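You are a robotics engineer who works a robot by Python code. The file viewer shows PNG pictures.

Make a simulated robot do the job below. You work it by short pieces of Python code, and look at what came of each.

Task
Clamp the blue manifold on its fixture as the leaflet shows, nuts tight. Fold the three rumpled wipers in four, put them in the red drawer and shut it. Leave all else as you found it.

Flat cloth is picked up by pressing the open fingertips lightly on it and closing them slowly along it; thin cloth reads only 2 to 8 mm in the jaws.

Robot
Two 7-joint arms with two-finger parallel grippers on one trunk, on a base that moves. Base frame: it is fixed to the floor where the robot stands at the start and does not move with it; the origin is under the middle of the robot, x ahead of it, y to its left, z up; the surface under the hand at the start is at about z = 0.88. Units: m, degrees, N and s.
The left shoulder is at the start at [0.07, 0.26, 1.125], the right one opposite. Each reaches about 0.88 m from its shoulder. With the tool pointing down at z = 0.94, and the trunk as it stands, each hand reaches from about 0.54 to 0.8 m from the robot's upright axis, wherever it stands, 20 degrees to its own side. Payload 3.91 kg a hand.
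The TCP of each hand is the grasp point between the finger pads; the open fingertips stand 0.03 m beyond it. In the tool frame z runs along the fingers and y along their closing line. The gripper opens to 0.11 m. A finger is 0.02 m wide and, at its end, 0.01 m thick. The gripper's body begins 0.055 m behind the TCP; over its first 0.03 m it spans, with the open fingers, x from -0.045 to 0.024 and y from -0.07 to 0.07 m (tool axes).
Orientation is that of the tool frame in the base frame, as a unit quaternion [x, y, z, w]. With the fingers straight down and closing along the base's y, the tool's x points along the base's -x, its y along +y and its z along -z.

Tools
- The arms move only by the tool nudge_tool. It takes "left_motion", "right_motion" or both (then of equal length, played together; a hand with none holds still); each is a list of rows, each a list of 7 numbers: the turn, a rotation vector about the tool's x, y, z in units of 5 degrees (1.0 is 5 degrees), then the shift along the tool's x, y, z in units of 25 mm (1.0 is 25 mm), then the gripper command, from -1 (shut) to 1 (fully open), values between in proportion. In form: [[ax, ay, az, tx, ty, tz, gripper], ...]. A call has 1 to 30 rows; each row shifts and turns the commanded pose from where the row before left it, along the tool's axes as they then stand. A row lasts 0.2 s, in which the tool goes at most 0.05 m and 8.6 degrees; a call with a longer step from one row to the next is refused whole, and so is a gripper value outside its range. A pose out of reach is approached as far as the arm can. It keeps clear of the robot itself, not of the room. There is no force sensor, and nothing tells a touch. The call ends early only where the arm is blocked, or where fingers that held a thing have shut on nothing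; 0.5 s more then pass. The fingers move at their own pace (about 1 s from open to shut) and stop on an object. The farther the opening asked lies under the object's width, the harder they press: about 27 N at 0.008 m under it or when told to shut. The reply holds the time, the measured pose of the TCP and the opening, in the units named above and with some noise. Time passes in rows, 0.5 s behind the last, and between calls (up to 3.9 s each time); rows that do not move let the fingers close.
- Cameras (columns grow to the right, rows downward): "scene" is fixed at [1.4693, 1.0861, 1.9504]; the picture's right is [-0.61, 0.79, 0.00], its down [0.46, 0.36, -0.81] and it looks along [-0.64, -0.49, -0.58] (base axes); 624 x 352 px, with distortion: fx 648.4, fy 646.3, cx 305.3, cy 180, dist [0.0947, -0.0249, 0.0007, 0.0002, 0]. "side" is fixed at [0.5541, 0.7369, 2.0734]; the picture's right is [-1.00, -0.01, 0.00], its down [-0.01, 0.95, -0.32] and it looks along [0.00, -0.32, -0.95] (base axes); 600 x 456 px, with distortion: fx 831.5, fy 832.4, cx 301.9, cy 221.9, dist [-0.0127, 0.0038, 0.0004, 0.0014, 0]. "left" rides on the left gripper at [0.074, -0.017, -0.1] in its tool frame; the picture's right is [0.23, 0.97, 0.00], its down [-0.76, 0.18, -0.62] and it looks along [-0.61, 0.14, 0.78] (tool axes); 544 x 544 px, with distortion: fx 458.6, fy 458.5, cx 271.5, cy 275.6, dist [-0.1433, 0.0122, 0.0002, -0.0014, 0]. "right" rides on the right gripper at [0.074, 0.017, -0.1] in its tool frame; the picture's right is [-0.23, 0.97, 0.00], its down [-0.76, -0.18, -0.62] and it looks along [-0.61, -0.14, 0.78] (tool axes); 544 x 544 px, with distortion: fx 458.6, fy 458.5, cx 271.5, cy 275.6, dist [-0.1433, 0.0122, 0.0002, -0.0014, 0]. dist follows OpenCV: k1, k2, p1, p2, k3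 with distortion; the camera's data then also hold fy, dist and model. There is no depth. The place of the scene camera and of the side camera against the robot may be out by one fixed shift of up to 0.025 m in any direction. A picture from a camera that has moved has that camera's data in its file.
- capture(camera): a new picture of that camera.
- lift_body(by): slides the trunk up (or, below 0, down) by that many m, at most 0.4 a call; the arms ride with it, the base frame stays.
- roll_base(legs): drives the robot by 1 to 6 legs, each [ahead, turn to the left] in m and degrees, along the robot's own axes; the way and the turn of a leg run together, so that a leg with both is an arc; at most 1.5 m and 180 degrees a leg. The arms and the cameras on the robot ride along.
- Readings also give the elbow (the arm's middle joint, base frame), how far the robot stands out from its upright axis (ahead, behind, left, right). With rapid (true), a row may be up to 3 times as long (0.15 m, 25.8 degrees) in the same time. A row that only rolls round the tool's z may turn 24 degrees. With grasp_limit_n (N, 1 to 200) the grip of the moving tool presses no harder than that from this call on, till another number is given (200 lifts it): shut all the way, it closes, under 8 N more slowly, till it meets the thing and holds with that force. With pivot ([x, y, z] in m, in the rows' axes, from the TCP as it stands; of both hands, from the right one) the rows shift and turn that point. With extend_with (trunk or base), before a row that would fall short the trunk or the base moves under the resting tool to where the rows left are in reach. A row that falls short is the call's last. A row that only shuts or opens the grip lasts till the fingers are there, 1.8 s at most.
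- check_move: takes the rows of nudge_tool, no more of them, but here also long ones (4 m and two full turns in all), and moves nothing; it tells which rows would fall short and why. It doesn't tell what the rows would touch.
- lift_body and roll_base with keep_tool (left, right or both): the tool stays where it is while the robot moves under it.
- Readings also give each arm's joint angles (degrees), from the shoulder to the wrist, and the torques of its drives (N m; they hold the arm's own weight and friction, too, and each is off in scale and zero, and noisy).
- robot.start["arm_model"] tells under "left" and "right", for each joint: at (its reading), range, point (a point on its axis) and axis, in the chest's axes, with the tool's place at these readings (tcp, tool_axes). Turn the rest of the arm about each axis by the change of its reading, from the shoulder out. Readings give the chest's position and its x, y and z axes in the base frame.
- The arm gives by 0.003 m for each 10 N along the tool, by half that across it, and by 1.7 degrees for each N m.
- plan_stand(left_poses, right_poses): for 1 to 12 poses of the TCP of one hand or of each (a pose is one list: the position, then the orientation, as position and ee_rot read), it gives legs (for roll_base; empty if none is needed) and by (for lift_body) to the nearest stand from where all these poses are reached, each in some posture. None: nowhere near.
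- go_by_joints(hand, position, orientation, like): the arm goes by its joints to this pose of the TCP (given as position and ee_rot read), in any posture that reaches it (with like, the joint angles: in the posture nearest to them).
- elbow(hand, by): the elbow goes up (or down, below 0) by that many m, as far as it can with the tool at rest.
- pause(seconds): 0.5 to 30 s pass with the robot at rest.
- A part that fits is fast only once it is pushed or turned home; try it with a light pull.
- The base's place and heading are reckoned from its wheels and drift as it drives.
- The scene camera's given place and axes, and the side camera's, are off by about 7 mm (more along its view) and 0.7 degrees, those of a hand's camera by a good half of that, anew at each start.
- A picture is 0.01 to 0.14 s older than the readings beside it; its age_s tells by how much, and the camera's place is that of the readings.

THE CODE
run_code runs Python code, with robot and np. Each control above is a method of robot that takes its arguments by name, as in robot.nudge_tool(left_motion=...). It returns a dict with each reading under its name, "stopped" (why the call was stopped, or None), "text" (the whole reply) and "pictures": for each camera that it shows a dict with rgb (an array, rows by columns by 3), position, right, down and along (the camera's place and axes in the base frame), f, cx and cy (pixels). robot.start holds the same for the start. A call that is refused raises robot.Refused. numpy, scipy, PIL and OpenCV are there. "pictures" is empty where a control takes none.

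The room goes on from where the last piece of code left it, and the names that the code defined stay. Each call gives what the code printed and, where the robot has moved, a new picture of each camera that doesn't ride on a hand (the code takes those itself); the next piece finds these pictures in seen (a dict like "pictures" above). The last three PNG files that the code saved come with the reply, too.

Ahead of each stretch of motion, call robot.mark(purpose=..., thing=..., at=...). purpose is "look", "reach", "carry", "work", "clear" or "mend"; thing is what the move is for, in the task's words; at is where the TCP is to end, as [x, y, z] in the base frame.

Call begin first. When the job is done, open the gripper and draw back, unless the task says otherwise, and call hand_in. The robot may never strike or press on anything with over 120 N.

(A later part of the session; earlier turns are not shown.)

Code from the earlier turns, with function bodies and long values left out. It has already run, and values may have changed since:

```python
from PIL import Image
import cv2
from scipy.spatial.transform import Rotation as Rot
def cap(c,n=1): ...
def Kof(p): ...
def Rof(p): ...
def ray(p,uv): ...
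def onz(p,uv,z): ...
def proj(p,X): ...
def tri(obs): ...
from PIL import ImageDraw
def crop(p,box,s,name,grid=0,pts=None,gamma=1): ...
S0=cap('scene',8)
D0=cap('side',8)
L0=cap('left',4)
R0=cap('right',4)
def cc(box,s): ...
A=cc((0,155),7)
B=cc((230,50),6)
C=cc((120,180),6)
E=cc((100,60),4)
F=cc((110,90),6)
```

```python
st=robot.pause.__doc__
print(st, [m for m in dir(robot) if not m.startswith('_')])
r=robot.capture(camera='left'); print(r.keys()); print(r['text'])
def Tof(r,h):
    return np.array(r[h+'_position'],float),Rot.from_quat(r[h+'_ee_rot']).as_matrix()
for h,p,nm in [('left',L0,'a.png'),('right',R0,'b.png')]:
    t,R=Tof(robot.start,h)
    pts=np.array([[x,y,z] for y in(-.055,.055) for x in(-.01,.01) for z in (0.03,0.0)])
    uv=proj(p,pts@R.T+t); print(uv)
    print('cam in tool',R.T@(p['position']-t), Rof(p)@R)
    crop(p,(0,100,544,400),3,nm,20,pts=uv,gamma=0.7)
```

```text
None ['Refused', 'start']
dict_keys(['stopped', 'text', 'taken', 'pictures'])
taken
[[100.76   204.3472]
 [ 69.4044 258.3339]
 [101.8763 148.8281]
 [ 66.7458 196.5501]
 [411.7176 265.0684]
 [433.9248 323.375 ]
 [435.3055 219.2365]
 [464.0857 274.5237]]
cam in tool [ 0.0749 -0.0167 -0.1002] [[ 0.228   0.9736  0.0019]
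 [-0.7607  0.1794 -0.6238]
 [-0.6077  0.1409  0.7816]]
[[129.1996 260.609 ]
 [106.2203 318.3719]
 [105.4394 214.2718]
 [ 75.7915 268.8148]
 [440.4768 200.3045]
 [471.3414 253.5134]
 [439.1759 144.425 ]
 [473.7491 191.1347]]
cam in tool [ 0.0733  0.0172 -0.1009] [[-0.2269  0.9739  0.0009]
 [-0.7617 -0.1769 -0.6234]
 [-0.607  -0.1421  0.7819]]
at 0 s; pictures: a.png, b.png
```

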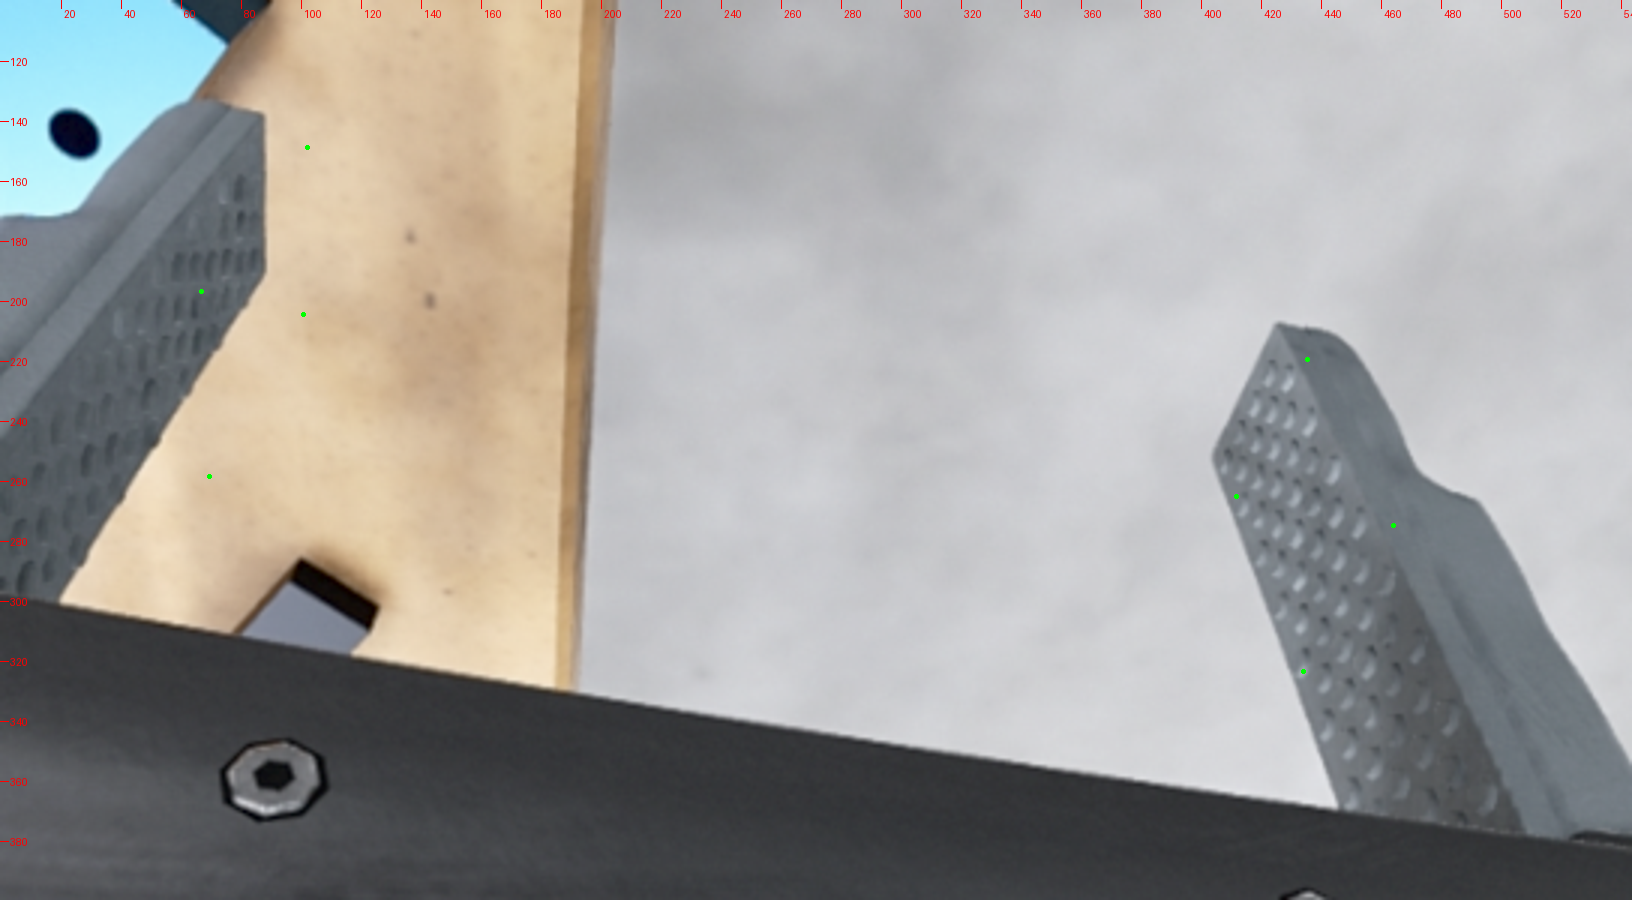

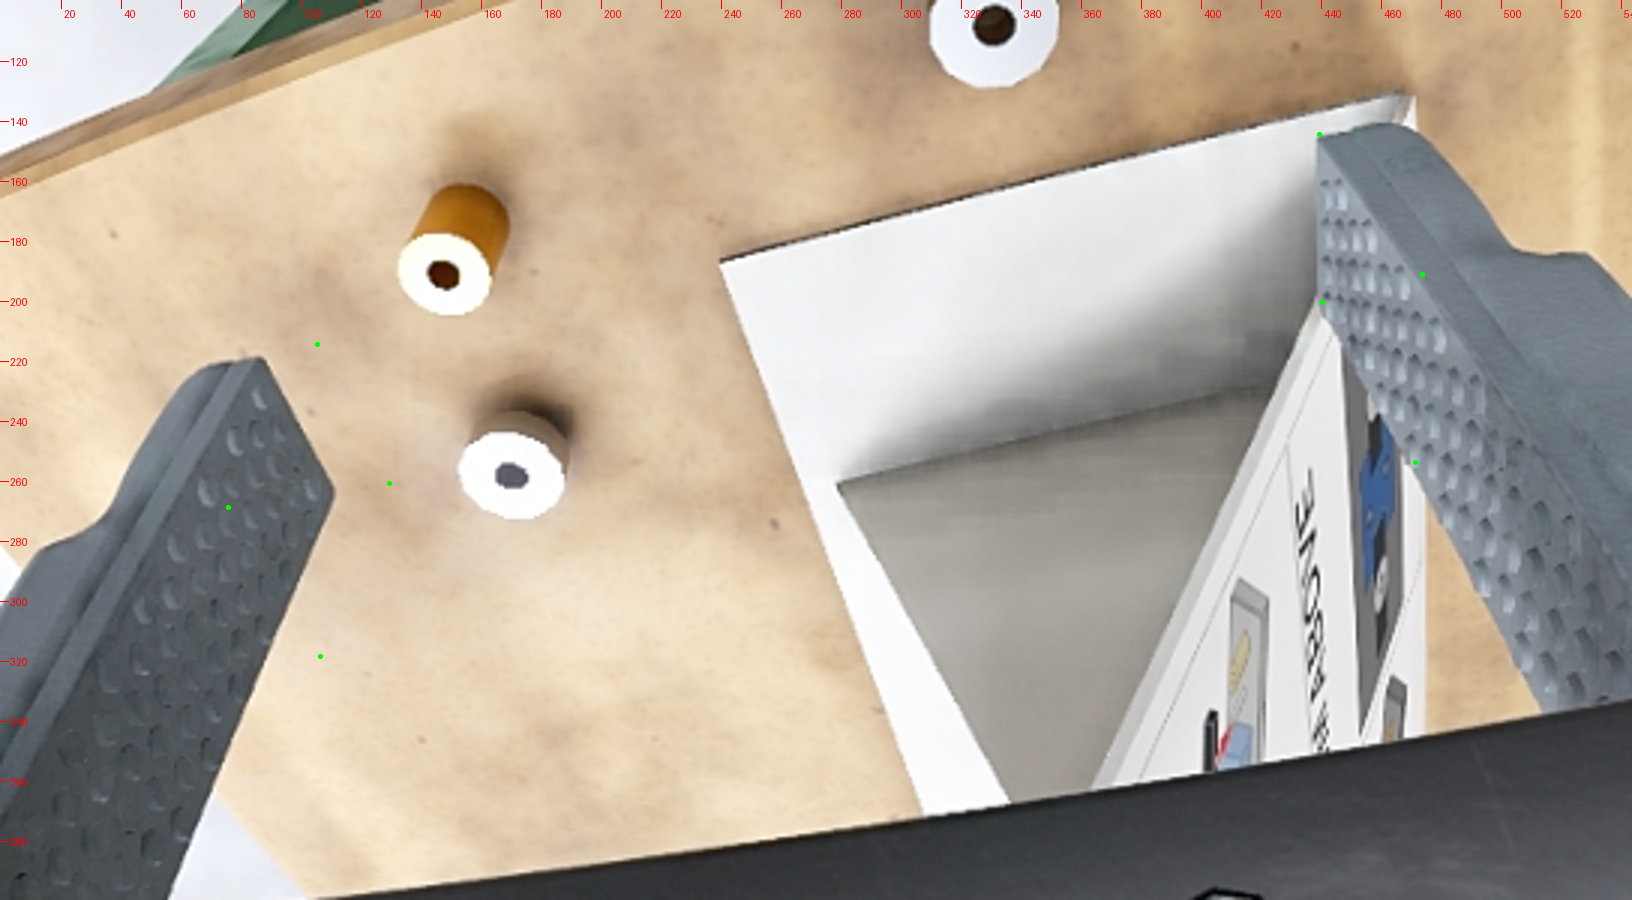

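```python
from scipy.optimize import least_squares
for i in range(4):
    p=robot.capture(camera='left')['pictures']['left']; print(p['position'],p['right'],p['along'])
AM=robot.start['arm_model']
def fk(h,q,full=False):
    m=AM[h]; R=np.eye(3); t=np.zeros(3); pts=[]
    for i in range(7):
        a=np.array(m['axis'][i]); a=a/np.linalg.norm(a); p=np.array(m['point'][i])
        pts.append(R@p+t)
        Ri=Rot.from_rotvec(a*np.radians(q[i]-m['at'][i])).as_matrix()
        t=R@(p-Ri@p)+t; R=R@Ri
    out=R@np.array(m['tcp'])+t, R@np.array(m['tool_axes']).T
    return (*out,np.array(pts)) if full else out
for h in['left','right']:
    print(h,fk(h,[0,0,0,0,0,0,0],True))
# nominal mounts
CN={}
for h,p in[('left',L0),('right',R0)]:
    t,R=np.array(AM[h]['tcp'])+[0,0,1.125],np.array(AM[h]['tool_axes']).T
    print(R.T@(p['position']-t),Rof(p)@R)
```

```text
[0.2661 0.472  1.1731] [-0.2261  0.9741  0.0001] [ 0.608   0.1412 -0.7813]
[0.2661 0.472  1.1731] [-0.2261  0.9741  0.0001] [ 0.608   0.1412 -0.7813]
[0.2661 0.472  1.1731] [-0.2261  0.9741  0.0001] [ 0.608   0.1412 -0.7813]
[0.2661 0.472  1.1731] [-0.2261  0.9741  0.0001] [ 0.608   0.1412 -0.7813]
left (array([ 0.0699,  0.2603, -0.8779]), array([[-1.    , -0.0001,  0.0001],
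       [-0.0001,  1.    ,  0.0003],
       [-0.0001,  0.0003, -1.    ]]), array([[ 0.0699,  0.1875,  0.0001],
       [ 0.0699,  0.2599,  0.0001],
       [ 0.0699,  0.26  , -0.1134],
       [ 0.1009,  0.2601, -0.3783],
       [ 0.0699,  0.2602, -0.6103],
       [ 0.0699,  0.2602, -0.6879],
       [ 0.0699,  0.2603, -0.7429]]))
right (array([ 0.0699, -0.2602, -0.878 ]), array([[-1.    , -0.0001, -0.0001],
       [-0.0001,  1.    ,  0.0003],
       [ 0.0001,  0.0003, -1.    ]]), array([[ 0.0699, -0.1881,  0.    ],
       [ 0.0699, -0.2604, -0.    ],
       [ 0.0699, -0.2604, -0.1135],
       [ 0.1009, -0.2603, -0.3784],
       [ 0.0699, -0.2603, -0.6105],
       [ 0.0699, -0.2603, -0.688 ],
       [ 0.07  , -0.2602, -0.743 ]]))
[ 0.0746 -0.0161 -0.1   ] [[ 0.2276  0.9738  0.0015]
 [-0.7614  0.1789 -0.6231]
 [-0.607   0.1406  0.7822]]
[ 0.073   0.0178 -0.1008] [[-0.2266  0.974   0.0016]
 [-0.7618 -0.1762 -0.6234]
 [-0.6069 -0.1425  0.7819]]
at 0 s; pictures: none, as the robot has not moved
```

```python
def mount(h):
    s=1 if h=='left' else -1
    a=np.radians(13.08); b=np.radians(38.63)
    right=np.array([s*np.sin(a),np.cos(a),0]); hd=np.array([-np.cos(a),s*np.sin(a),0])
    along=hd*np.sin(b)+np.array([0,0,np.cos(b)]); down=np.cross(along,right)
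    return np.array([0.0738,-s*0.0171,-0.1004]),np.array([right,down,along])
def toolof(h,p):
    c,M=mount(h); R=Rof(p).T@M; return np.array(p['position'])-R@c,R
def pose(h): return toolof(h,cap(h))
CAL={'left':np.zeros(6),'right':np.zeros(6)}
def camtool(h,x=None):
    x=CAL[h] if x is None else x
    c,M=mount(h); return c+x[:3],M@Rot.from_rotvec(x[3:]).as_matrix().T
def fix(h,p,x=None,tool=False):
    t,R=(np.zeros(3),np.eye(3)) if tool else toolof(h,p)
    c,M=camtool(h,x); q=dict(p); q['position']=t+R@c; q['right'],q['down'],q['along']=M@R.T; return q
TIP={'left':[(0.11,-1,1,(87.8,137.5)),(0.11,-1,-1,(87.8,190.2)),(0.11,1,1,(425.2,206.8)),(0.11,1,-1,(403.5,251.8))],
     'right':[(0.11,-1,1,(86.8,218.5)),(0.11,-1,-1,(110.8,263.5)),(0.11,1,1,(438.8,145.8)),(0.11,1,-1,(438.8,198.5))]}
def tipres(h,x,hw,tz):
    q=fix(h,L0,x,True)
    return np.concatenate([proj(q,[sx*hw,sy*w/2,tz])-uv for w,sy,sx,uv in TIP[h]])
def f(v):
    return np.r_[tipres('left',v[:6],v[12],v[13])/.7,tipres('right',v[6:12],v[12],v[13])/.7,v[:3]/.003,v[3:6]/.005,v[6:9]/.003,v[9:12]/.005,(v[12]-.01)/.001,(v[13]-.03)/.0007]
s=least_squares(f,np.r_[np.zeros(12),.01,.03]); print(s.x,s.fun)
CAL['left']=s.x[:6].copy();CAL['right']=s.x[6:12].copy()
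def down(yaw,tilt=None):
    R=Rot.from_euler('z',yaw,degrees=True).as_matrix()@np.diag([-1.,1,-1])
    if tilt is not None: R=Rot.from_rotvec(np.radians(tilt)).as_matrix()@R
    return R
def yawof(R): return np.degrees(np.arctan2(-R[1,0],-R[0,0]))
def tochest(p,R,base):
    Rb=Rot.from_euler('z',base[2],degrees=True).as_matrix(); return Rb.T@(np.array(p)-[base[0],base[1],base[3]]),Rb.T@R
def ik(h,p,R,base,q0,w=0.002):
    pc,Rc=tochest(p,R,base); rg=np.array(AM[h]['range']); q0=np.clip(np.array(q0,float),rg[:,0]+.1,rg[:,1]-.1)
    def f(q):
        t,Rq=fk(h,q); return np.r_[(t-pc)*100,Rot.from_matrix(Rq@Rc.T).as_rotvec()*30,w*(q-q0)]
    s=least_squares(f,q0,bounds=(rg[:,0],rg[:,1])); return s.x,np.linalg.norm(s.fun[:6])
def joints_world(h,q,base):
    t,R,pts=fk(h,q,True); Rb=Rot.from_euler('z',base[2],degrees=True).as_matrix(); return pts@Rb.T+[base[0],base[1],base[3]]
for hz in[1.125,1.25,1.35]:
    print('hz',hz)
    for h,p,y in[('right',(0.46,-0.072,0.91),0),('right',(0.382,-0.058,0.915),0),('right',(0.41,0.28,0.91),30),('left',(0.40,0.34,0.915),-33)]:
        q,e=ik(h,p,down(y),(0,0,0,hz),AM[h]['at']); print(h,p,q.round(),round(e,3),joints_world(h,q,(0,0,0,hz))[3])
Lc=fix('left',L0);Rc=fix('right',R0)
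print('nut1',onz(Rc,E(926,193),0.892),'nut2',onz(Rc,E(282,794),0.892),'sp2',onz(Rc,E(191,526),0.91),'mh2',onz(Lc,(24.3,144),0.905))
print('leaf base',onz(Rc,E(560,511),0.882),onz(Rc,E(1485,287),0.882))
```

```text
[-0.0022  0.0046 -0.0012 -0.0023 -0.0001  0.0006 -0.0044  0.0019  0.0068 -0.0031 -0.0017 -0.0023  0.0092  0.0297] [ 0.0376  0.1256 -0.1259 -0.2378 -0.2157  1.0534  0.4201 -0.9134  0.164   0.143   0.3419 -0.3505 -0.9616 -1.2023  0.6523  1.4528 -0.7381  1.5456 -0.3927
 -0.467  -0.011   0.1103 -1.4753  0.6298  2.2561 -0.6295 -0.3448 -0.4537 -0.7763 -0.4348]
hz 1.125
right (0.46, -0.072, 0.91) [ 111.   10. -109.  110.  -69.   14. -171.] 0.001 [ 0.4269 -0.2967  1.2491]
right (0.382, -0.058, 0.915) [ 110.    8. -103.  125.  -70.   11. -153.] 0.001 [ 0.4274 -0.2803  1.2512]
right (0.41, 0.28, 0.91) [ 121.  -23. -113.   89.  -41.   23. -172.] 11.637 [ 0.3662 -0.0864  1.2865]
left (0.4, 0.34, 0.915) [-42. 141.  27. 132. -47.  10. 133.] 0.001 [0.2913 0.489  1.3314]
hz 1.25
right (0.46, -0.072, 0.91) [ 102.    5. -125.  105.  -55.    3. -172.] 0.001 [ 0.4448 -0.2653  1.3098]
right (0.382, -0.058, 0.915) [  96.    4. -114.  119.  -66.   -6. -158.] 0.001 [ 0.4484 -0.2595  1.2797]
right (0.41, 0.28, 0.91) [ 104.  -23. -117.   91.  -45.    6. -172.] 14.329 [ 0.4009 -0.0871  1.3177]
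left (0.4, 0.34, 0.915) [-63. 142.  26. 126. -40.  -7. 130.] 0.001 [0.3562 0.4825 1.3623]
hz 1.35
right (0.46, -0.072, 0.91) [  96.   -4. -142.   96.  -37.    0. -172.] 0.002 [ 0.4466 -0.2148  1.3627]
right (0.382, -0.058, 0.915) [  86.    2. -124.  108.  -59.  -14. -166.] 0.001 [ 0.4466 -0.2464  1.3045]
right (0.41, 0.28, 0.91) [  92.  -23. -122.   88.  -44.   -4. -172.] 17.06 [ 0.4084 -0.0885  1.3462]
left (0.4, 0.34, 0.915) [-66. 147.   9. 122. -18. -10. 123.] 6.021 [0.3747 0.4618 1.4525]
nut1 [0.3586 0.0973 0.892 ] nut2 [ 0.4612 -0.0654  0.892 ] sp2 [ 0.3842 -0.0521  0.91  ] mh2 [0.4082 0.3475 0.905 ]
leaf base [0.4119 0.013  0.882 ] [0.4026 0.2049 0.882 ]
at 0 s; pictures: none, as the robot has not moved
```

```python
FIXC={'scene':np.zeros(6),'side':np.zeros(6)}
def fixw(n,p,x=None):
    x=FIXC[n] if x is None else x
    q=dict(p); q['position']=np.array(p['position'])+x[:3]; q['right'],q['down'],q['along']=Rof(p)@Rot.from_rotvec(x[3:]).as_matrix().T; return q
def fx(n,p,x=None): return fix(n,p,x) if n in CAL else fixw(n,p,x)
crop(L0,(0,0,220,330),4,'a.png',20)
crop(R0,(300,0,544,200),5,'b.png',20)
```

```text
at 0 s; pictures: a.png, b.png
```

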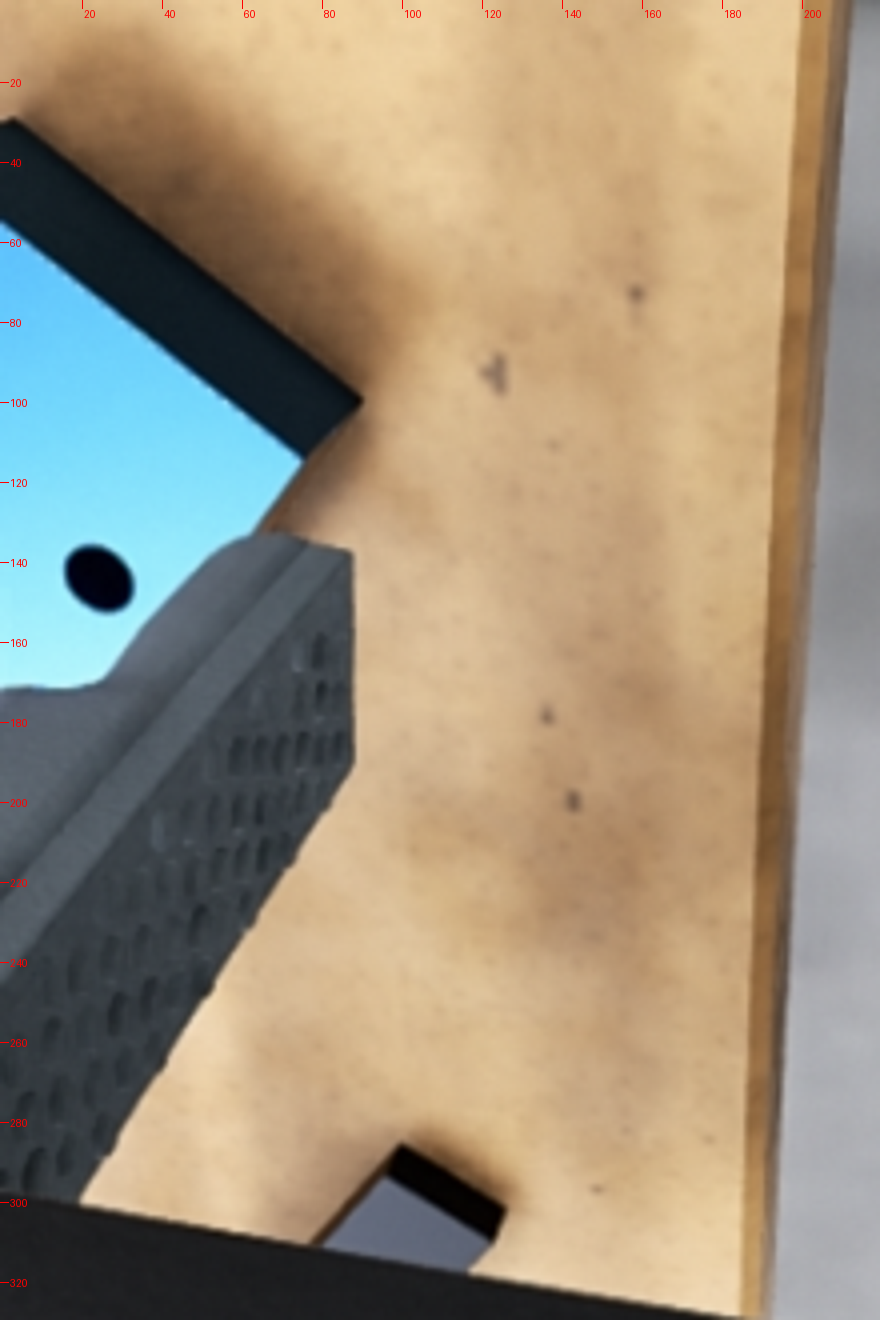

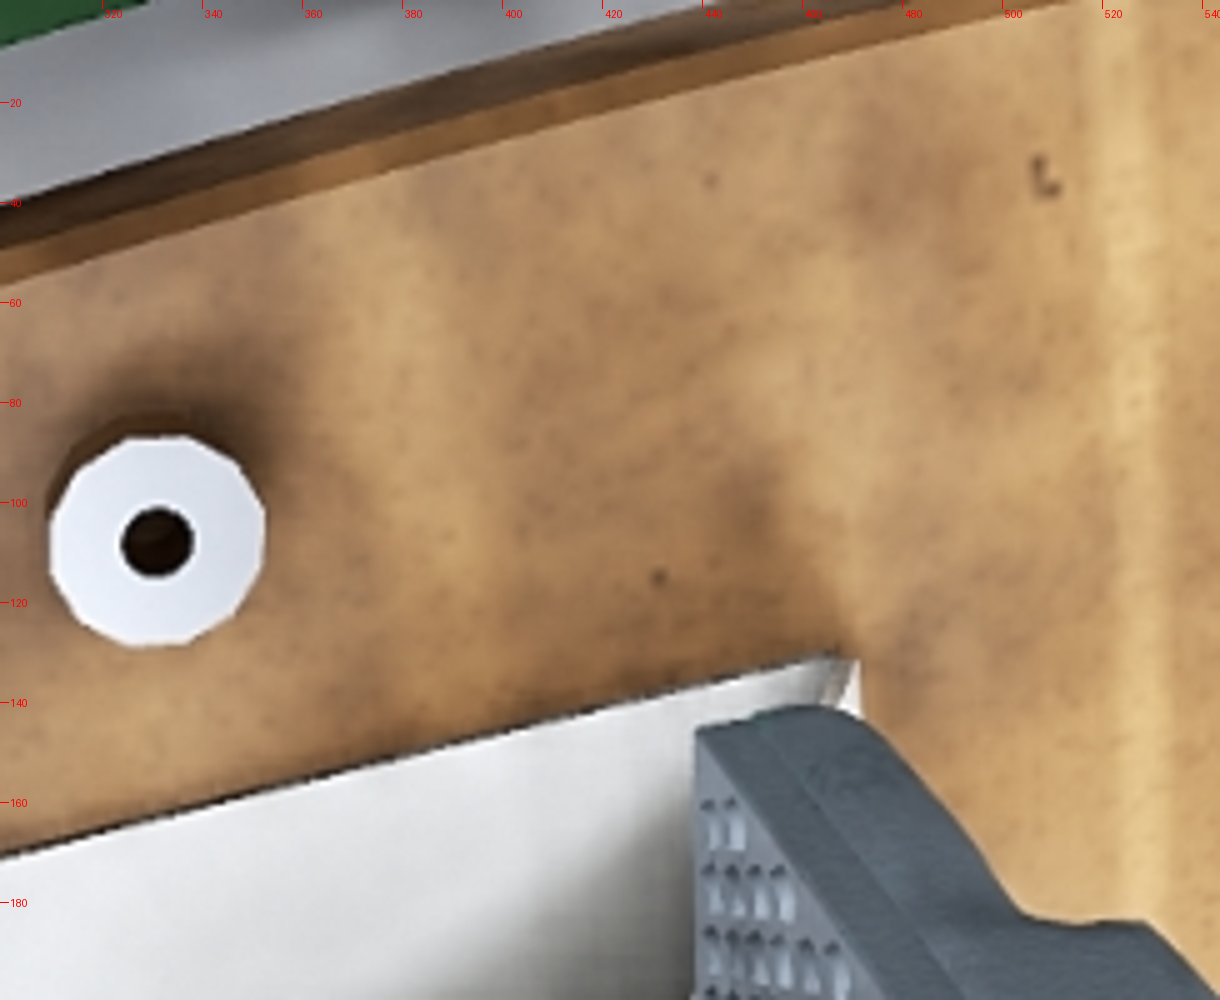

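```python
G=cc((0,0),4);H=cc((300,0),5)
OBS=[]
def ob(n,**k):
    for c,uv in k.items():
        cam,p={'D':('side',D0),'S':('scene',S0),'L':('left',L0),'R':('right',R0)}[c]
        OBS.append((n,cam,p,np.array(uv,float)))
ob('spacer1',D=B(141,766),S=C(818,426));ob('strap2',D=B(300,1168),S=C(1081,505));ob('strap1',D=A(1308,808),S=C(940,762))
ob('mh1',D=B(1116,917),S=C(1254,155));ob('mh2',D=B(1033,1044),S=C(1289,208),L=G(99,578))
ob('stud1',D=A(872,247),S=C(558,648));ob('stud2',D=A(240,290),S=C(304,890));ob('dA',D=A(607,249),S=C(405,831));ob('dB',D=A(604,426),S=C(493,878));ob('pin1',D=A(1074,304),S=C(629,677))
ob('pc1',D=A(1217,97),S=C(573,604));ob('pc2',D=A(1225,561),S=C(797,715));ob('t_pc2b',D=A(1240,592),S=C(799,750))
ob('mc1',D=B(866,1010),S=C(1213,254));ob('t_mc1b',D=B(857,1045),S=C(1215,300))
ob('mc2',D=B(1143,1178),S=C(1390,212),L=G(305,459));ob('t_mc2b',D=B(1129,1212),S=C(1388,260),L=G(364,402))
ob('mc3',D=B(1284,955),S=C(1326,119));ob('mc4',D=B(1011,790),S=C(1159,157))
ob('leafR',D=B(1038,556),S=C(1035,122),R=H(858,660));ob('leafL',D=(135.2,152.3),S=C(385,699))
ob('nut1',D=B(1195,169),R=H(157,542))
ob('t_1',D=B(918,1338),L=G(547,714));ob('t_2',D=B(850,1360),L=G(573,801),S=C(1370,386));ob('t_3',D=B(1160,1296),L=G(495,374),S=C(1440,271));ob('t_4',D=B(1233,1378),L=G(636,293))
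ob('t_5',D=B(1300,677),R=H(1044,180),S=C(1185,83));ob('t_6',D=B(1094,458),R=H(658,577));ob('t_7',D=B(463,1395),L=G(597,1189));ob('t_8',D=B(874,945),S=C(1168,273))
ob('sc1',D=B(482,1219),L=G(386,1174),S=C(1174,456))
def bundle(OBS,ztp=(0.88,0.004),verbose=True,extra=None,sig={'left':.6,'right':.6,'side':.4,'scene':.4}):
    names=sorted({o[0] for o in OBS}); ix={n:i for i,n in enumerate(names)}
    X0=[]
    for n in names:
        os=[(fx(c,p),uv) for m,c,p,uv in OBS if m==n]
        X0.append(tri(os)[0] if len(os)>1 else onz(*os[0],.88))
    cams=['left','right','side','scene']
    groups={}
    for o in OBS: groups.setdefault(id(o[2]),[]).append(o)
    def f(v):
        xs={c:v[6*i:6*i+6] for i,c in enumerate(cams)}; hw,tz,zt=v[24:27]; X=v[27:].reshape(-1,3)
        r=[]
        for g in groups.values():
            c=g[0][1]; q=fx(c,g[0][2],xs[c]); r.append(((proj(q,X[[ix[o[0]] for o in g]]).reshape(-1,2)-np.array([o[3] for o in g]))/sig[c]).ravel())
        for h in['left','right']: r+=[tipres(h,xs[h],hw,tz)/.7,xs[h][:3]/.0035,xs[h][3:]/.005]
        for c in['side','scene']: r+=[xs[c][:3]/.02,xs[c][3:]/.012]
        r.append((xs['side'][:3]-xs['scene'][:3])/.011)
        r.append([(hw-.0095)/.001,(tz-.03)/.0007,(zt-ztp[0])/ztp[1]])
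        r.append([(X[ix[n],2]-zt)/.0002 for n in names if n.startswith('t_')])
        if extra: r.append(extra({n:X[ix[n]] for n in names},zt))
        return np.concatenate(r)
    s=least_squares(f,np.r_[CAL['left'],CAL['right'],FIXC['side'],FIXC['scene'],.0095,.03,.88,np.ravel(X0)],x_scale='jac',loss='soft_l1',f_scale=2)
    v=s.x; CAL['left']=v[:6].copy();CAL['right']=v[6:12].copy();FIXC['side']=v[12:18].copy();FIXC['scene']=v[18:24].copy()
    X={n:v[27:].reshape(-1,3)[ix[n]] for n in names}
    if verbose:
        print(v[:24].reshape(4,6),v[24:27],'rms',np.sqrt(np.mean(s.fun**2)))
        for n in names: print(n,X[n],[round(float(np.linalg.norm(proj(fx(c,p),X[n])-uv)),1) for m,c,p,uv in OBS if m==n])
    return X,v[26]
X,ZT=bundle(OBS)
Sc=fx('scene',S0);Dc=fx('side',D0);Rc=fx('right',R0)
for z in(1.10,1.12,1.14,1.16): print(onz(Sc,[F(795,62),F(45,555)],z).ravel())
print('nut2',onz(Rc,E(282,794),ZT+.012),'sp2',onz(Rc,E(191,526),X['spacer1'][2]),'leaf base',onz(Rc,E(560,511),ZT+.002),onz(Sc,F(92,1046),ZT))
print('table',onz(Sc,[C(1625,213),(0,260),(115,183),(285,174)],ZT),onz(Dc,[(0,322),(460,291)],ZT))
```

```text
[[-0.0019  0.0047 -0.001  -0.0019 -0.002   0.0008]
 [-0.0046  0.0018  0.0068 -0.0032 -0.0002 -0.0029]
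 [-0.0056  0.0027  0.0037  0.0036 -0.0006  0.0028]
 [-0.0055 -0.0041  0.002  -0.0024 -0.0108  0.0041]] [0.0092 0.0298 0.8768] rms 0.44872524076695997
dA [0.8805 0.3051 0.9117] [0.2, 0.2]
dB [0.8771 0.3451 0.9116] [0.1, 0.2]
leafL [0.82   0.2272 0.8769] [0.2, 0.3]
leafR [0.4019 0.2051 0.8823] [0.5, 0.3, 0.3]
mc1 [0.4492 0.3385 0.9036] [0.1, 0.1]
mc2 [0.3822 0.3818 0.9054] [0.3, 0.3, 0.2]
mc3 [0.3448 0.3224 0.9035] [0.0, 0.0]
mc4 [0.4121 0.2804 0.905 ] [0.2, 0.4]
mh1 [0.3867 0.3138 0.9057] [0.0, 0.0]
mh2 [0.408  0.3478 0.9061] [0.1, 0.1, 0.1]
nut1 [0.3583 0.0972 0.8921] [0.1, 0.1]
pc1 [0.7547 0.2616 0.8958] [0.2, 0.3]
pc2 [0.746  0.3676 0.8954] [0.1, 0.1]
pin1 [0.7794 0.3158 0.9108] [0.2, 0.3]
sc1 [0.5438 0.3891 0.8872] [0.3, 0.3, 0.1]
spacer1 [0.6314 0.2777 0.9056] [0.1, 0.1]
strap1 [0.7262 0.4193 0.8871] [0.0, 0.0]
strap2 [0.5892 0.3772 0.8877] [0.0, 0.0]
stud1 [0.8134 0.3198 0.9554] [0.1, 0.1]
stud2 [0.9429 0.3315 0.9561] [0.2, 0.3]
t_1 [0.4345 0.4155 0.8768] [0.2, 0.3]
t_2 [0.4517 0.4213 0.8768] [0.1, 0.3, 0.3]
t_3 [0.374  0.4032 0.8768] [0.3, 0.2, 0.1]
t_4 [0.3566 0.4245 0.8768] [0.3, 0.3]
t_5 [0.3333 0.2363 0.8768] [0.1, 0.1, 0.1]
t_6 [0.3849 0.1747 0.8768] [0.2, 0.2]
t_7 [0.5476 0.432  0.8768] [0.1, 0.1]
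t_8 [0.4448 0.3118 0.8768] [0.1, 0.2]
t_mc1b [0.449  0.3389 0.8769] [0.2, 0.5]
t_mc2b [0.3822 0.3817 0.8769] [0.5, 0.3, 0.6]
t_pc2b [0.7456 0.3683 0.8768] [0.3, 0.4]
[0.3567 0.0017 1.1    0.8012 0.0333 1.1   ]
[0.3827 0.027  1.12   0.8167 0.0579 1.12  ]
[0.4086 0.0524 1.14   0.8323 0.0825 1.14  ]
[0.4346 0.0777 1.16   0.8478 0.1072 1.16  ]
nut2 [ 0.4628 -0.0666  0.8888] sp2 [ 0.3859 -0.0538  0.9056] leaf base [0.413  0.0125 0.8788] [0.8308 0.0377 0.8768]
table [[ 0.2925  0.4452  0.8768]
 [ 0.997  -0.2089  0.8768]
 [ 0.6341 -0.2419  0.8768]
 [ 0.3152  0.1089  0.8768]] [[0.9969 0.5003 0.8768]
 [0.3205 0.4416 0.8768]]
at 0 s; pictures: none, as the robot has not moved
```

```python
def axes0(h,q):
    m=AM[h];R=np.eye(3);o=[]
    for i in range(7):
        a=np.array(m['axis'][i]);o.append(R@a);R=R@Rot.from_rotvec(a/np.linalg.norm(a)*np.radians(q[i]-m['at'][i])).as_matrix()
    return np.array(o)
print(axes0('left',[0]*7).round(2));print(axes0('right',[0]*7).round(2))
rng=np.random.default_rng(0)
def iks(h,p,R,base,n=14):
    rg=np.array(AM[h]['range']);out=[]
    for i in range(n):
        q,e=ik(h,p,R,base,rng.uniform(rg[:,0],rg[:,1]),w=0.0005)
        if e<0.1: out.append((round(float(np.min(np.minimum(q-rg[:,0],rg[:,1]-q)[:6]))),q.round(),joints_world(h,q,base)[3].round(2)))
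    return sorted(out,key=lambda o:-o[0])
for hz in (1.125,1.3):
  for h,p in(('right',(0.813,0.32,0.965)),('left',(0.943,0.33,0.965))):
    print(hz,h)
    for o in iks(h,p,down(-175),(0.72,0.82,-85,hz))[:5]: print('  ',*o)
for P_ in[(0.40,0.27,0.905),(0.36,0.21,0.905)]:
  for hz in(1.125,1.3):
    for y in(0,-30,-60):
        q,e=ik('right',P_,down(y),(0,0,0,hz),AM['right']['at']);print(P_,hz,y,q.round(),round(e,2),joints_world('right',q,(0,0,0,hz))[3])
```

```text
[[ 0. -1. -0.]
 [ 1. -0.  0.]
 [-0. -0.  1.]
 [ 0. -1. -0.]
 [ 1.  0.  0.]
 [ 0. -1. -0.]
 [-0. -0.  1.]]
[[ 0. -1. -0.]
 [-1. -0. -0.]
 [ 0.  0. -1.]
 [ 0. -1. -0.]
 [-1. -0.  0.]
 [ 0. -1. -0.]
 [-0.  0. -1.]]
1.125 right
   0 [109.  -8. -98.  77. -84.  20. -95.] [0.58 0.38 1.24]
   0 [109.  -8. -98.  77. -84.  20. -95.] [0.58 0.38 1.24]
   0 [109.  -8. -98.  77. -84.  20. -95.] [0.58 0.38 1.24]
1.125 left
   0 [ 136.   10. -147.  110.  -34.   29.   91.] [1.06 0.5  1.38]
   0 [ 110.   25. -100.  105.  -84.   17.   79.] [1.15 0.45 1.24]
1.3 right
   11 [  97.  -12. -119.   77.  -62.   13.  -90.] [0.6  0.37 1.33]
   11 [  97.  -12. -119.   77.  -61.   14.  -89.] [0.6  0.37 1.33]
1.3 left
   22 [ 101.   20. -125.  103.  -57.    4.   81.] [1.12 0.42 1.36]
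   8 [  90.   25. -104.  100.  -76.   -3.   75.] [1.15 0.43 1.29]
   0 [ 112.   10. -147.  105.  -35.    9.   88.] [1.06 0.42 1.41]
   0 [ 84.  25. -94.  99. -84.  -7.  73.] [1.15 0.43 1.26]
   0 [ 84.  25. -94.  99. -84.  -7.  73.] [1.15 0.43 1.26]
(0.4, 0.27, 0.905) 1.125 0 [ 101.  -23.  -94.   78.  -73.   10. -167.] 8.85 [ 0.4007 -0.0841  1.1856]
(0.4, 0.27, 0.905) 1.125 -30 [ 101.  -23.  -94.   78.  -73.   10. -137.] 8.85 [ 0.4007 -0.0841  1.1855]
(0.4, 0.27, 0.905) 1.125 -60 [ 101.  -23.  -94.   78.  -73.   10. -107.] 8.85 [ 0.4007 -0.0841  1.1855]
(0.4, 0.27, 0.905) 1.3 0 [  78.  -23. -102.   73.  -68.  -10. -172.] 9.81 [ 0.3979 -0.0847  1.2248]
(0.4, 0.27, 0.905) 1.3 -30 [  67.  -23.  -88.   64.  -78.  -24. -159.] 9.07 [ 0.3797 -0.084   1.1694]
(0.4, 0.27, 0.905) 1.3 -60 [  67.  -23.  -88.   64.  -78.  -24. -129.] 9.07 [ 0.3797 -0.084   1.1694]
(0.36, 0.21, 0.905) 1.125 0 [ 102.  -23.  -93.   86.  -77.   11. -160.] 4.55 [ 0.3992 -0.0841  1.1931]
(0.36, 0.21, 0.905) 1.125 -30 [ 102.  -23.  -93.   86.  -77.   11. -130.] 4.55 [ 0.3992 -0.0841  1.1931]
(0.36, 0.21, 0.905) 1.125 -60 [ 102.  -23.  -93.   86.  -77.   11. -100.] 4.55 [ 0.3992 -0.0841  1.1931]
(0.36, 0.21, 0.905) 1.3 0 [  72.  -23.  -96.   75.  -81.  -17. -172.] 4.86 [ 0.3885 -0.0842  1.1923]
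(0.36, 0.21, 0.905) 1.3 -30 [  68.  -23.  -91.   71.  -84.  -22. -148.] 4.65 [ 0.3814 -0.084   1.1735]
(0.36, 0.21, 0.905) 1.3 -60 [  68.  -23.  -91.   71.  -84.  -22. -118.] 4.65 [ 0.3814 -0.084   1.1734]
at 0 s; pictures: none, as the robot has not moved
```

```python
from scipy.spatial.transform import Slerp
GRIP={'left':0.11,'right':0.11}
def gcmd(w): return float(np.clip(2*w/0.11-1,-1,1))
def sample(p0,R0_,g0,wps,v=0.042,w=7.5,blend=0.04,nmin=2,n=None,ease=True):
    """wps: list of (pos,R or None,grip or None) -> sampled poses, corners rounded, eased ends"""
    Ps=[np.array(p0,float)];Rs=[R0_];Gs=[g0]
    for p,R,g in wps:
        Ps.append(Ps[-1] if p is None else np.array(p,float));Rs.append(Rs[-1] if R is None else R);Gs.append(Gs[-1] if g is None else g)
    Ps=np.array(Ps);RR=Rot.from_matrix(np.array(Rs));m=len(Ps)-1
    sl=Slerp(np.arange(m+1),RR)
    u=np.linspace(0,m,200*m+1)
    P=np.array([np.interp(u,np.arange(m+1),Ps[:,k]) for k in range(3)]).T
    L=np.linalg.norm(np.diff(Ps,axis=0),axis=1)
    for i in range(1,m):
        if min(L[i-1],L[i])<1e-4: continue
        a=min(blend/L[i-1],.5);b=min(blend/L[i],.5)
        k=(u>=i-a)&(u<=i+b); s=np.where(u[k]<i,(u[k]-(i-a))/a/2,.5+(u[k]-i)/b/2)[:,None]
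        P[k]=(1-s)**2*(Ps[i]+(Ps[i-1]-Ps[i])*a)+2*s*(1-s)*Ps[i]+s**2*(Ps[i]+(Ps[i+1]-Ps[i])*b)
    Q=sl(u); da=np.degrees((Q[:-1].inv()*Q[1:]).magnitude())
    c=np.r_[0,np.cumsum(np.maximum(np.maximum(np.linalg.norm(np.diff(P,axis=0),axis=1)/v,da/w),1e-6))]
    N=max(nmin,int(np.ceil(c[-1]+(1.6 if ease else 0)))) if n is None else n
    wt=np.ones(N)
    if ease and N>=2:
        wt[0]=.5;wt[-1]=.35
        if N>=4: wt[-2]=.75;wt[1]=.9
    s=np.cumsum(wt)/wt.sum()*c[-1]; uu=np.clip(np.interp(s,c,u),0,m)
    return [(np.array([np.interp(x,u,P[:,k]) for k in range(3)]),sl(x).as_matrix(),float(np.interp(x,np.arange(m+1),Gs))) for x in uu]
def torows(p0,R0_,S):
    rows=[];p=p0;R=R0_
    for q,Q,g in S:
        rows.append([*map(float,np.degrees(Rot.from_matrix(R.T@Q).as_rotvec())/5),*map(float,R.T@(q-p)/0.025),gcmd(g)]);p=q;R=Q
    return rows
LAST=dict(robot.start)
def report(r,hs=('left','right')):
    LAST.update({k:v for k,v in r.items() if k!='pictures'})
    print('t',r.get('time_s'),'stopped:',r['stopped'],'base',r.get('robot x, y, heading'),'chest z',r.get('chest position',[0,0,0])[2])
    for h in hs:
        t,R=pose(h)
        print(' ',h,t,'yaw %.1f'%yawof(R),'z',R[:,2].round(3),'w',r.get(h+'_grip_width'),'q',r.get(h+'_joint angles'),'tq',r.get(h+'_joint torques'),'elb',r.get(h+'_elbow'))
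def plan(left=None,right=None,**k):
    W={h:w for h,w in(('left',left),('right',right)) if w is not None}
    st={h:pose(h) for h in W}
    N=max(len(sample(*st[h],GRIP[h],W[h],**k)) for h in W)
    k=dict(k);k['n']=N
    S={h:sample(*st[h],GRIP[h],W[h],**k) for h in W}
    return {h:torows(*st[h],S[h]) for h in W},S
def run(rows,quiet=False,**opt):
    N=len(next(iter(rows.values())))
    for i in range(0,N,30):
        r=robot.nudge_tool(**{h+'_motion':rows[h][i:i+30] for h in rows},**opt)
        for h in rows: GRIP[h]=(rows[h][i:i+30][-1][6]+1)*.055
        if r['stopped']: break
    if quiet and not r['stopped']: LAST.update({k:v for k,v in r.items() if k!='pictures'})
    else: report(r,list(rows))
    if r['stopped']: print(r['text'])
    return r
def move(left=None,right=None,opt={},quiet=False,**k):
    rows,S=plan(left,right,**k); return run(rows,quiet,**opt)
def check(left=None,right=None,**k):
    rows,S=plan(left,right,**k); r=robot.check_move(**{h+'_motion':rows[h][:30] for h in rows}); print(len(next(iter(rows.values()))),'rows;',r['text']); return r
def grip(h,w,**opt):
    return run({h:[[0,0,0,0,0,0,gcmd(w)]]},**opt)
print(pose('left'),pose('right'))
r=check(right=[((0.36,-0.06,1.08),None,0.09),((0.463,-0.067,0.99),down(0),0.06),((0.463,-0.067,0.909),None,None)]);print(r.keys())
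for hz in(1.25,1.3,1.36):
  print(hz);q=[100,-10,-119,80,-60,10,-100]
  for p,y in[((0.813,0.32,0.965),-175),((0.943,0.33,0.965),-175),((0.978,0.335,0.93),-175),((0.358,0.097,0.908),-175),((0.365,0.23,0.908),-175),((0.631,0.278,0.908),-175),((0.589,0.377,0.908),-215),((0.726,0.419,0.908),-175)]:
    q1,e=ik('right',p,down(y),(0.70,0.79,-70,hz),q);print('  ',p,q1.round(),round(e,2),joints_world('right',q1,(0.70,0.79,-70,hz))[3])
```

```text
(array([0.3399, 0.4891, 1.0727]), array([[-1.    ,  0.0002, -0.0002],
       [ 0.0002,  1.    ,  0.0001],
       [ 0.0002,  0.0001, -1.    ]])) (array([0.3116, 0.0593, 1.1307]), array([[-1.    ,  0.0006,  0.0007],
       [ 0.0006,  1.    , -0.0006],
       [-0.0007, -0.0006, -1.    ]]))
10 rows; every row is in reach
dict_keys(['stopped', 'text', 'every row is in reach', 'pictures'])
1.25
   (0.813, 0.32, 0.965) [ 103.    6. -114.  101.  -65.    8.  -70.] 0.0 [0.5986 0.2826 1.3244]
   (0.943, 0.33, 0.965) [ 100.  -14. -113.   71.  -69.   17.  -78.] 0.0 [0.7136 0.3408 1.2999]
   (0.978, 0.335, 0.93) [  95.  -22. -117.   58.  -67.   19.  -83.] 0.0 [0.7508 0.3705 1.2674]
   (0.358, 0.097, 0.908) [ 105.   50. -143.   73.  -52.   21. -140.] 0.0 [0.3031 0.3017 1.2927]
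   (0.365, 0.23, 0.908) [ 110.   68. -136.  107.  -62.   -1. -129.] 0.0 [0.2112 0.3686 1.2845]
   (0.631, 0.278, 0.908) [ 102.   30. -127.  115.  -57.   -3.  -84.] 0.0 [0.4354 0.2618 1.3023]
   (0.589, 0.377, 0.908) [ 104.   30. -134.  137.  -55.  -17.  -28.] 0.0 [0.4345 0.263  1.3096]
   (0.726, 0.419, 0.908) [ 100.    7. -122.  128.  -59.  -10.  -50.] 0.0 [0.5888 0.2749 1.2974]
1.3
   (0.813, 0.32, 0.965) [  98.    5. -117.   98.  -63.    4.  -72.] 0.0 [0.6063 0.2794 1.3365]
   (0.943, 0.33, 0.965) [  94.  -15. -116.   68.  -66.   14.  -80.] 0.0 [0.7196 0.3417 1.3138]
   (0.978, 0.335, 0.93) [  89.  -23. -120.   53.  -65.   16.  -85.] 0.0 [0.7568 0.3771 1.2786]
   (0.358, 0.097, 0.908) [  98.   49. -143.   69.  -46.   20. -139.] 0.0 [0.3146 0.2933 1.3108]
   (0.365, 0.23, 0.908) [ 104.   65. -140.  103.  -52.   -2. -130.] 0.0 [0.2268 0.3523 1.319 ]
   (0.631, 0.278, 0.908) [  96.   29. -129.  110.  -54.   -7.  -88.] 0.0 [0.4445 0.2575 1.3142]
   (0.589, 0.377, 0.908) [  95.   30. -134.  131.  -54.  -22.  -33.] 0.0 [0.4339 0.2584 1.3072]
   (0.726, 0.419, 0.908) [  92.    7. -125.  122.  -58.  -16.  -55.] 0.0 [0.591  0.2724 1.2978]
1.36
   (0.813, 0.32, 0.965) [  91.    3. -120.   93.  -60.   -1.  -76.] 0.0 [0.6144 0.2806 1.3498]
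   (0.943, 0.33, 0.965) [  87.  -17. -120.   62.  -63.   11.  -83.] 0.0 [0.7273 0.3495 1.329 ]
   (0.978, 0.335, 0.93) [  59.  -23.  -46.   27.  -79.  -61. -134.] 0.21 [0.7409 0.4084 1.2043]
   (0.358, 0.097, 0.908) [  88.   45. -143.   62.  -39.   21. -138.] 0.0 [0.3333 0.2864 1.3265]
   (0.365, 0.23, 0.908) [  94.   60. -143.   97.  -41.   -3. -130.] 0.0 [0.2501 0.3326 1.3512]
   (0.631, 0.278, 0.908) [  88.   27. -131.  103.  -49.  -10.  -92.] 0.0 [0.4556 0.2576 1.3284]
   (0.589, 0.377, 0.908) [  85.   31. -132.  123.  -52.  -27.  -40.] 0.0 [0.4295 0.2624 1.3086]
   (0.726, 0.419, 0.908) [  84.    7. -128.  114.  -57.  -20.  -61.] 0.0 [0.5883 0.2764 1.3013]
at 0 s; pictures: scene, side
```

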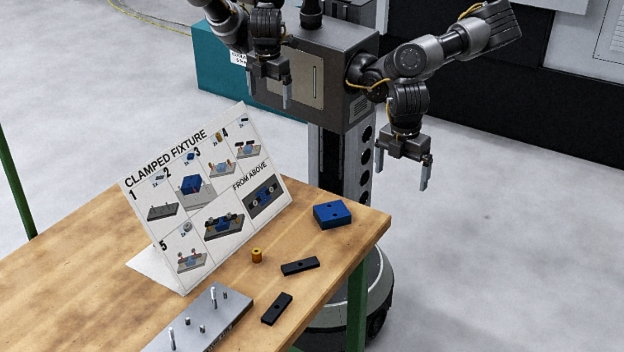

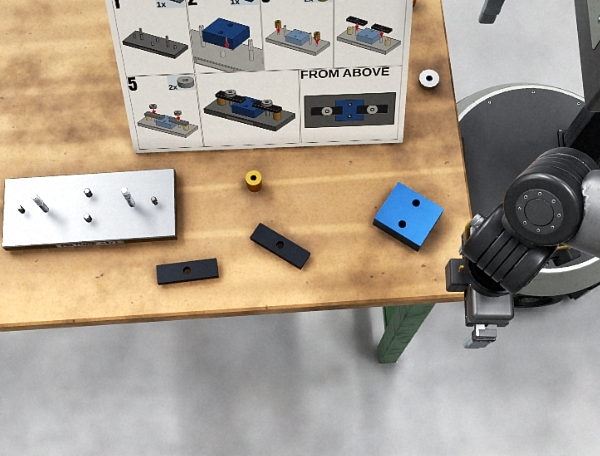

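```python
def track(h,S,base,q,show=True):
    out=[]
    for p,R,g in S:
        q,e=ik(h,p,R,base,q); out.append((q,e,joints_world(h,q,base)))
        if show: print(p.round(3),q.round(),round(e,2),out[-1][2][3].round(3),'leaf %.3f'%leafclear(out[-1][2],p))
    return out
LF=np.array([[0.402,0.205,0.88],[0.82,0.227,0.88],[0.41,0.053,1.14],[0.83,0.078,1.14]])
LP=np.array([(1-b)*((1-a)*LF[0]+a*LF[1])+b*((1-a)*LF[2]+a*LF[3]) for a in np.linspace(0,1,30) for b in np.linspace(0,1,25)])
def leafclear(J,tcp):
    segs=[(J[2],J[3]),(J[3],J[4]),(J[4],J[5]),(J[5],J[6]+(tcp-J[6])*.5)]
    d=1
    for a,b in segs:
        t=np.clip((LP-a)@(b-a)/((b-a)@(b-a)),0,1); d=min(d,np.linalg.norm(LP-a-t[:,None]*(b-a),axis=1).min())
    return d
for hz in (1.125,1.2,1.28):
  for p,y,base in[((0.397,0.331,0.912),-32,(0,0,20,hz)),((0.397,0.331,0.912),-32,(0,0,0,hz)),((0.879,0.325,0.93),-175,(0.70,0.79,-70,hz))]:
    q,e=ik('left',p,down(y),base,AM['left']['at']);print(hz,p,q.round(),round(e,2),joints_world('left',q,base)[3])
t,R=pose('right');q,e=ik('right',t,R,(0,0,0,1.28),AM['right']['at']);print(q)
o=track('right',sample(t,R,.11,[((0.34,-0.05,1.10),down(-10),0.09),((0.463,-0.067,0.99),down(-20),0.06),((0.463,-0.067,0.909),None,None)]),(0,0,0,1.28),q)
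```

```text
1.125 (0.397, 0.331, 0.912) [-66. 147.  67. 118. -67.  12. 122.] 4.46 [0.2049 0.545  1.2494]
1.125 (0.397, 0.331, 0.912) [-43. 142.  28. 133. -47.   9. 136.] 0.0 [0.2976 0.4829 1.3313]
1.125 (0.879, 0.325, 0.93) [-66. 147.  73. 122. -58.  12.  77.] 16.42 [1.2438 0.5855 1.2527]
1.2 (0.397, 0.331, 0.912) [-66. 147.  52. 120. -52.   5. 120.] 6.85 [0.2045 0.5483 1.3175]
1.2 (0.397, 0.331, 0.912) [-56. 142.  27. 131. -43.  -2. 135.] 0.0 [0.3401 0.4801 1.3504]
1.2 (0.879, 0.325, 0.93) [-66. 147.  62. 123. -48.   6.  74.] 18.26 [1.2459 0.5851 1.3222]
1.28 (0.397, 0.331, 0.912) [-66. 147.  39. 120. -39.  -0. 116.] 10.84 [0.2027 0.552  1.3918]
1.28 (0.397, 0.331, 0.912) [-66. 147.  19. 125. -31. -10. 131.] 0.74 [0.3768 0.4573 1.3849]
1.28 (0.879, 0.325, 0.93) [-66. 147.  51. 124. -39.   1.  71.] 21.35 [1.2485 0.5856 1.3971]
[ 119.4405  -10.5337  -92.3129  117.7277  -68.8936   21.7033 -138.2317]
[0.317 0.04  1.125] [ 119.   -8.  -93.  121.  -69.   20. -137.] 0.0 [ 0.396 -0.178  1.455] leaf 0.108
[0.326 0.005 1.115] [ 117.   -3.  -95.  126.  -69.   18. -134.] 0.0 [ 0.406 -0.211  1.449] leaf 0.106
[ 0.338 -0.032  1.103] [ 115.    3.  -97.  130.  -69.   16. -133.] 0.0 [ 0.415 -0.248  1.439] leaf 0.116
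[ 0.363 -0.053  1.079] [ 112.    6. -101.  128.  -70.   12. -136.] 0.0 [ 0.424 -0.271  1.417] leaf 0.116
[ 0.394 -0.057  1.052] [ 109.    7. -105.  122.  -69.    9. -142.] 0.0 [ 0.432 -0.279  1.394] leaf 0.112
[ 0.425 -0.062  1.024] [ 105.    8. -109.  116.  -69.    7. -147.] 0.0 [ 0.438 -0.283  1.371] leaf 0.116
[ 0.452 -0.065  0.994] [ 102.    8. -112.  109.  -67.    5. -151.] 0.0 [ 0.443 -0.284  1.348] leaf 0.121
[ 0.463 -0.067  0.954] [  98.    7. -115.  104.  -65.    2. -154.] 0.0 [ 0.447 -0.28   1.318] leaf 0.123
[ 0.463 -0.067  0.923] [  94.    7. -117.  102.  -63.   -1. -156.] 0.0 [ 0.449 -0.276  1.295] leaf 0.123
[ 0.463 -0.067  0.909] [  93.    6. -118.  100.  -63.   -2. -157.] 0.0 [ 0.449 -0.274  1.284] leaf 0.123
at 0 s; pictures: none, as the robot has not moved
```

```python
for p,y,base in[((0.397,0.331,0.912),-32,(0,0,20,1.28)),((0.397,0.331,1.0),-32,(0,0,20,1.28)),((0.879,0.325,0.93),-175,(0.70,0.79,-70,1.28)),((0.879,0.325,1.03),-175,(0.70,0.79,-70,1.28))]:
    q,e=ik('left',p,down(y),base,[100,15,-120,103,-57,4,120]);print(p,q.round(),round(e,2),joints_world('left',q,base)[3])
robot.mark(purpose='reach',thing='nut behind the leaflet',at=[0.463,-0.067,0.975])
r=robot.lift_body(by=0.155,keep_tool='both');report(r)
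if not r['stopped']:
    move(right=[((0.34,-0.05,1.10),down(-10),0.09),((0.463,-0.067,1.01),down(-20),0.06),((0.463,-0.067,0.975),None,None)])
    R1=cap('right',3);Rc=fx('right',R1)
    crop(R1,(0,0,544,420),2.5,'a.png',20,pts=proj(Rc,[[0.4628,-0.0666,0.8888],[0.3859,-0.0538,0.9056]]),gamma=1.3)
```

```text
(0.397, 0.331, 0.912) [  97.   20. -125.  104.  -57.   -1.  120.] 0.0 [0.283  0.4911 1.3064]
(0.397, 0.331, 1.0) [ 107.   22. -121.  111.  -62.    7.  124.] 0.0 [0.2656 0.497  1.3714]
(0.879, 0.325, 0.93) [ 101.   -6. -127.   89.  -52.   11.   80.] 0.0 [1.0362 0.4432 1.3307]
(0.879, 0.325, 1.03) [ 111.   -3. -121.   94.  -57.   19.   82.] 0.0 [1.0467 0.4626 1.4028]
t 2.8 stopped: None base [-0.0022, -0.0017, -0.1] chest z 1.278
  left [0.3402 0.4894 1.0715] yaw -0.0 z [-0.    -0.001 -1.   ] w 0.1099 q [-17.7, 116.2, 6.4, 129.1, -64.3, 11.2, 137.2] tq [7.78, 14.6, 4.76, -2.11, -0.21, 0.07, -0.09] elb [0.151, 0.598, 1.431]
  right [0.3119 0.0596 1.1294] yaw -0.0 z [ 0.    -0.001 -1.   ] w 0.1099 q [119.3, -10.5, -92.0, 117.9, -69.2, 21.6, -138.2] tq [15.4, 3.9, 6.72, -2.37, 0.0, 0.01, 0.08] elb [0.39, -0.161, 1.457]
t 5.0 stopped: None base [-0.0022, -0.0017, -0.1] chest z 1.2805
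  right [ 0.4629 -0.0677  0.9756] yaw -19.8 z [ 0.003  0.001 -1.   ] w 0.0609 q [99.3, 8.1, -112.4, 105.8, -67.2, 3.1, -153.7] tq [20.75, -1.2, 6.71, -0.64, 0.2, -0.15, 0.05] elb [0.446, -0.285, 1.33]
at 5 s; pictures: scene, side, a.png
```

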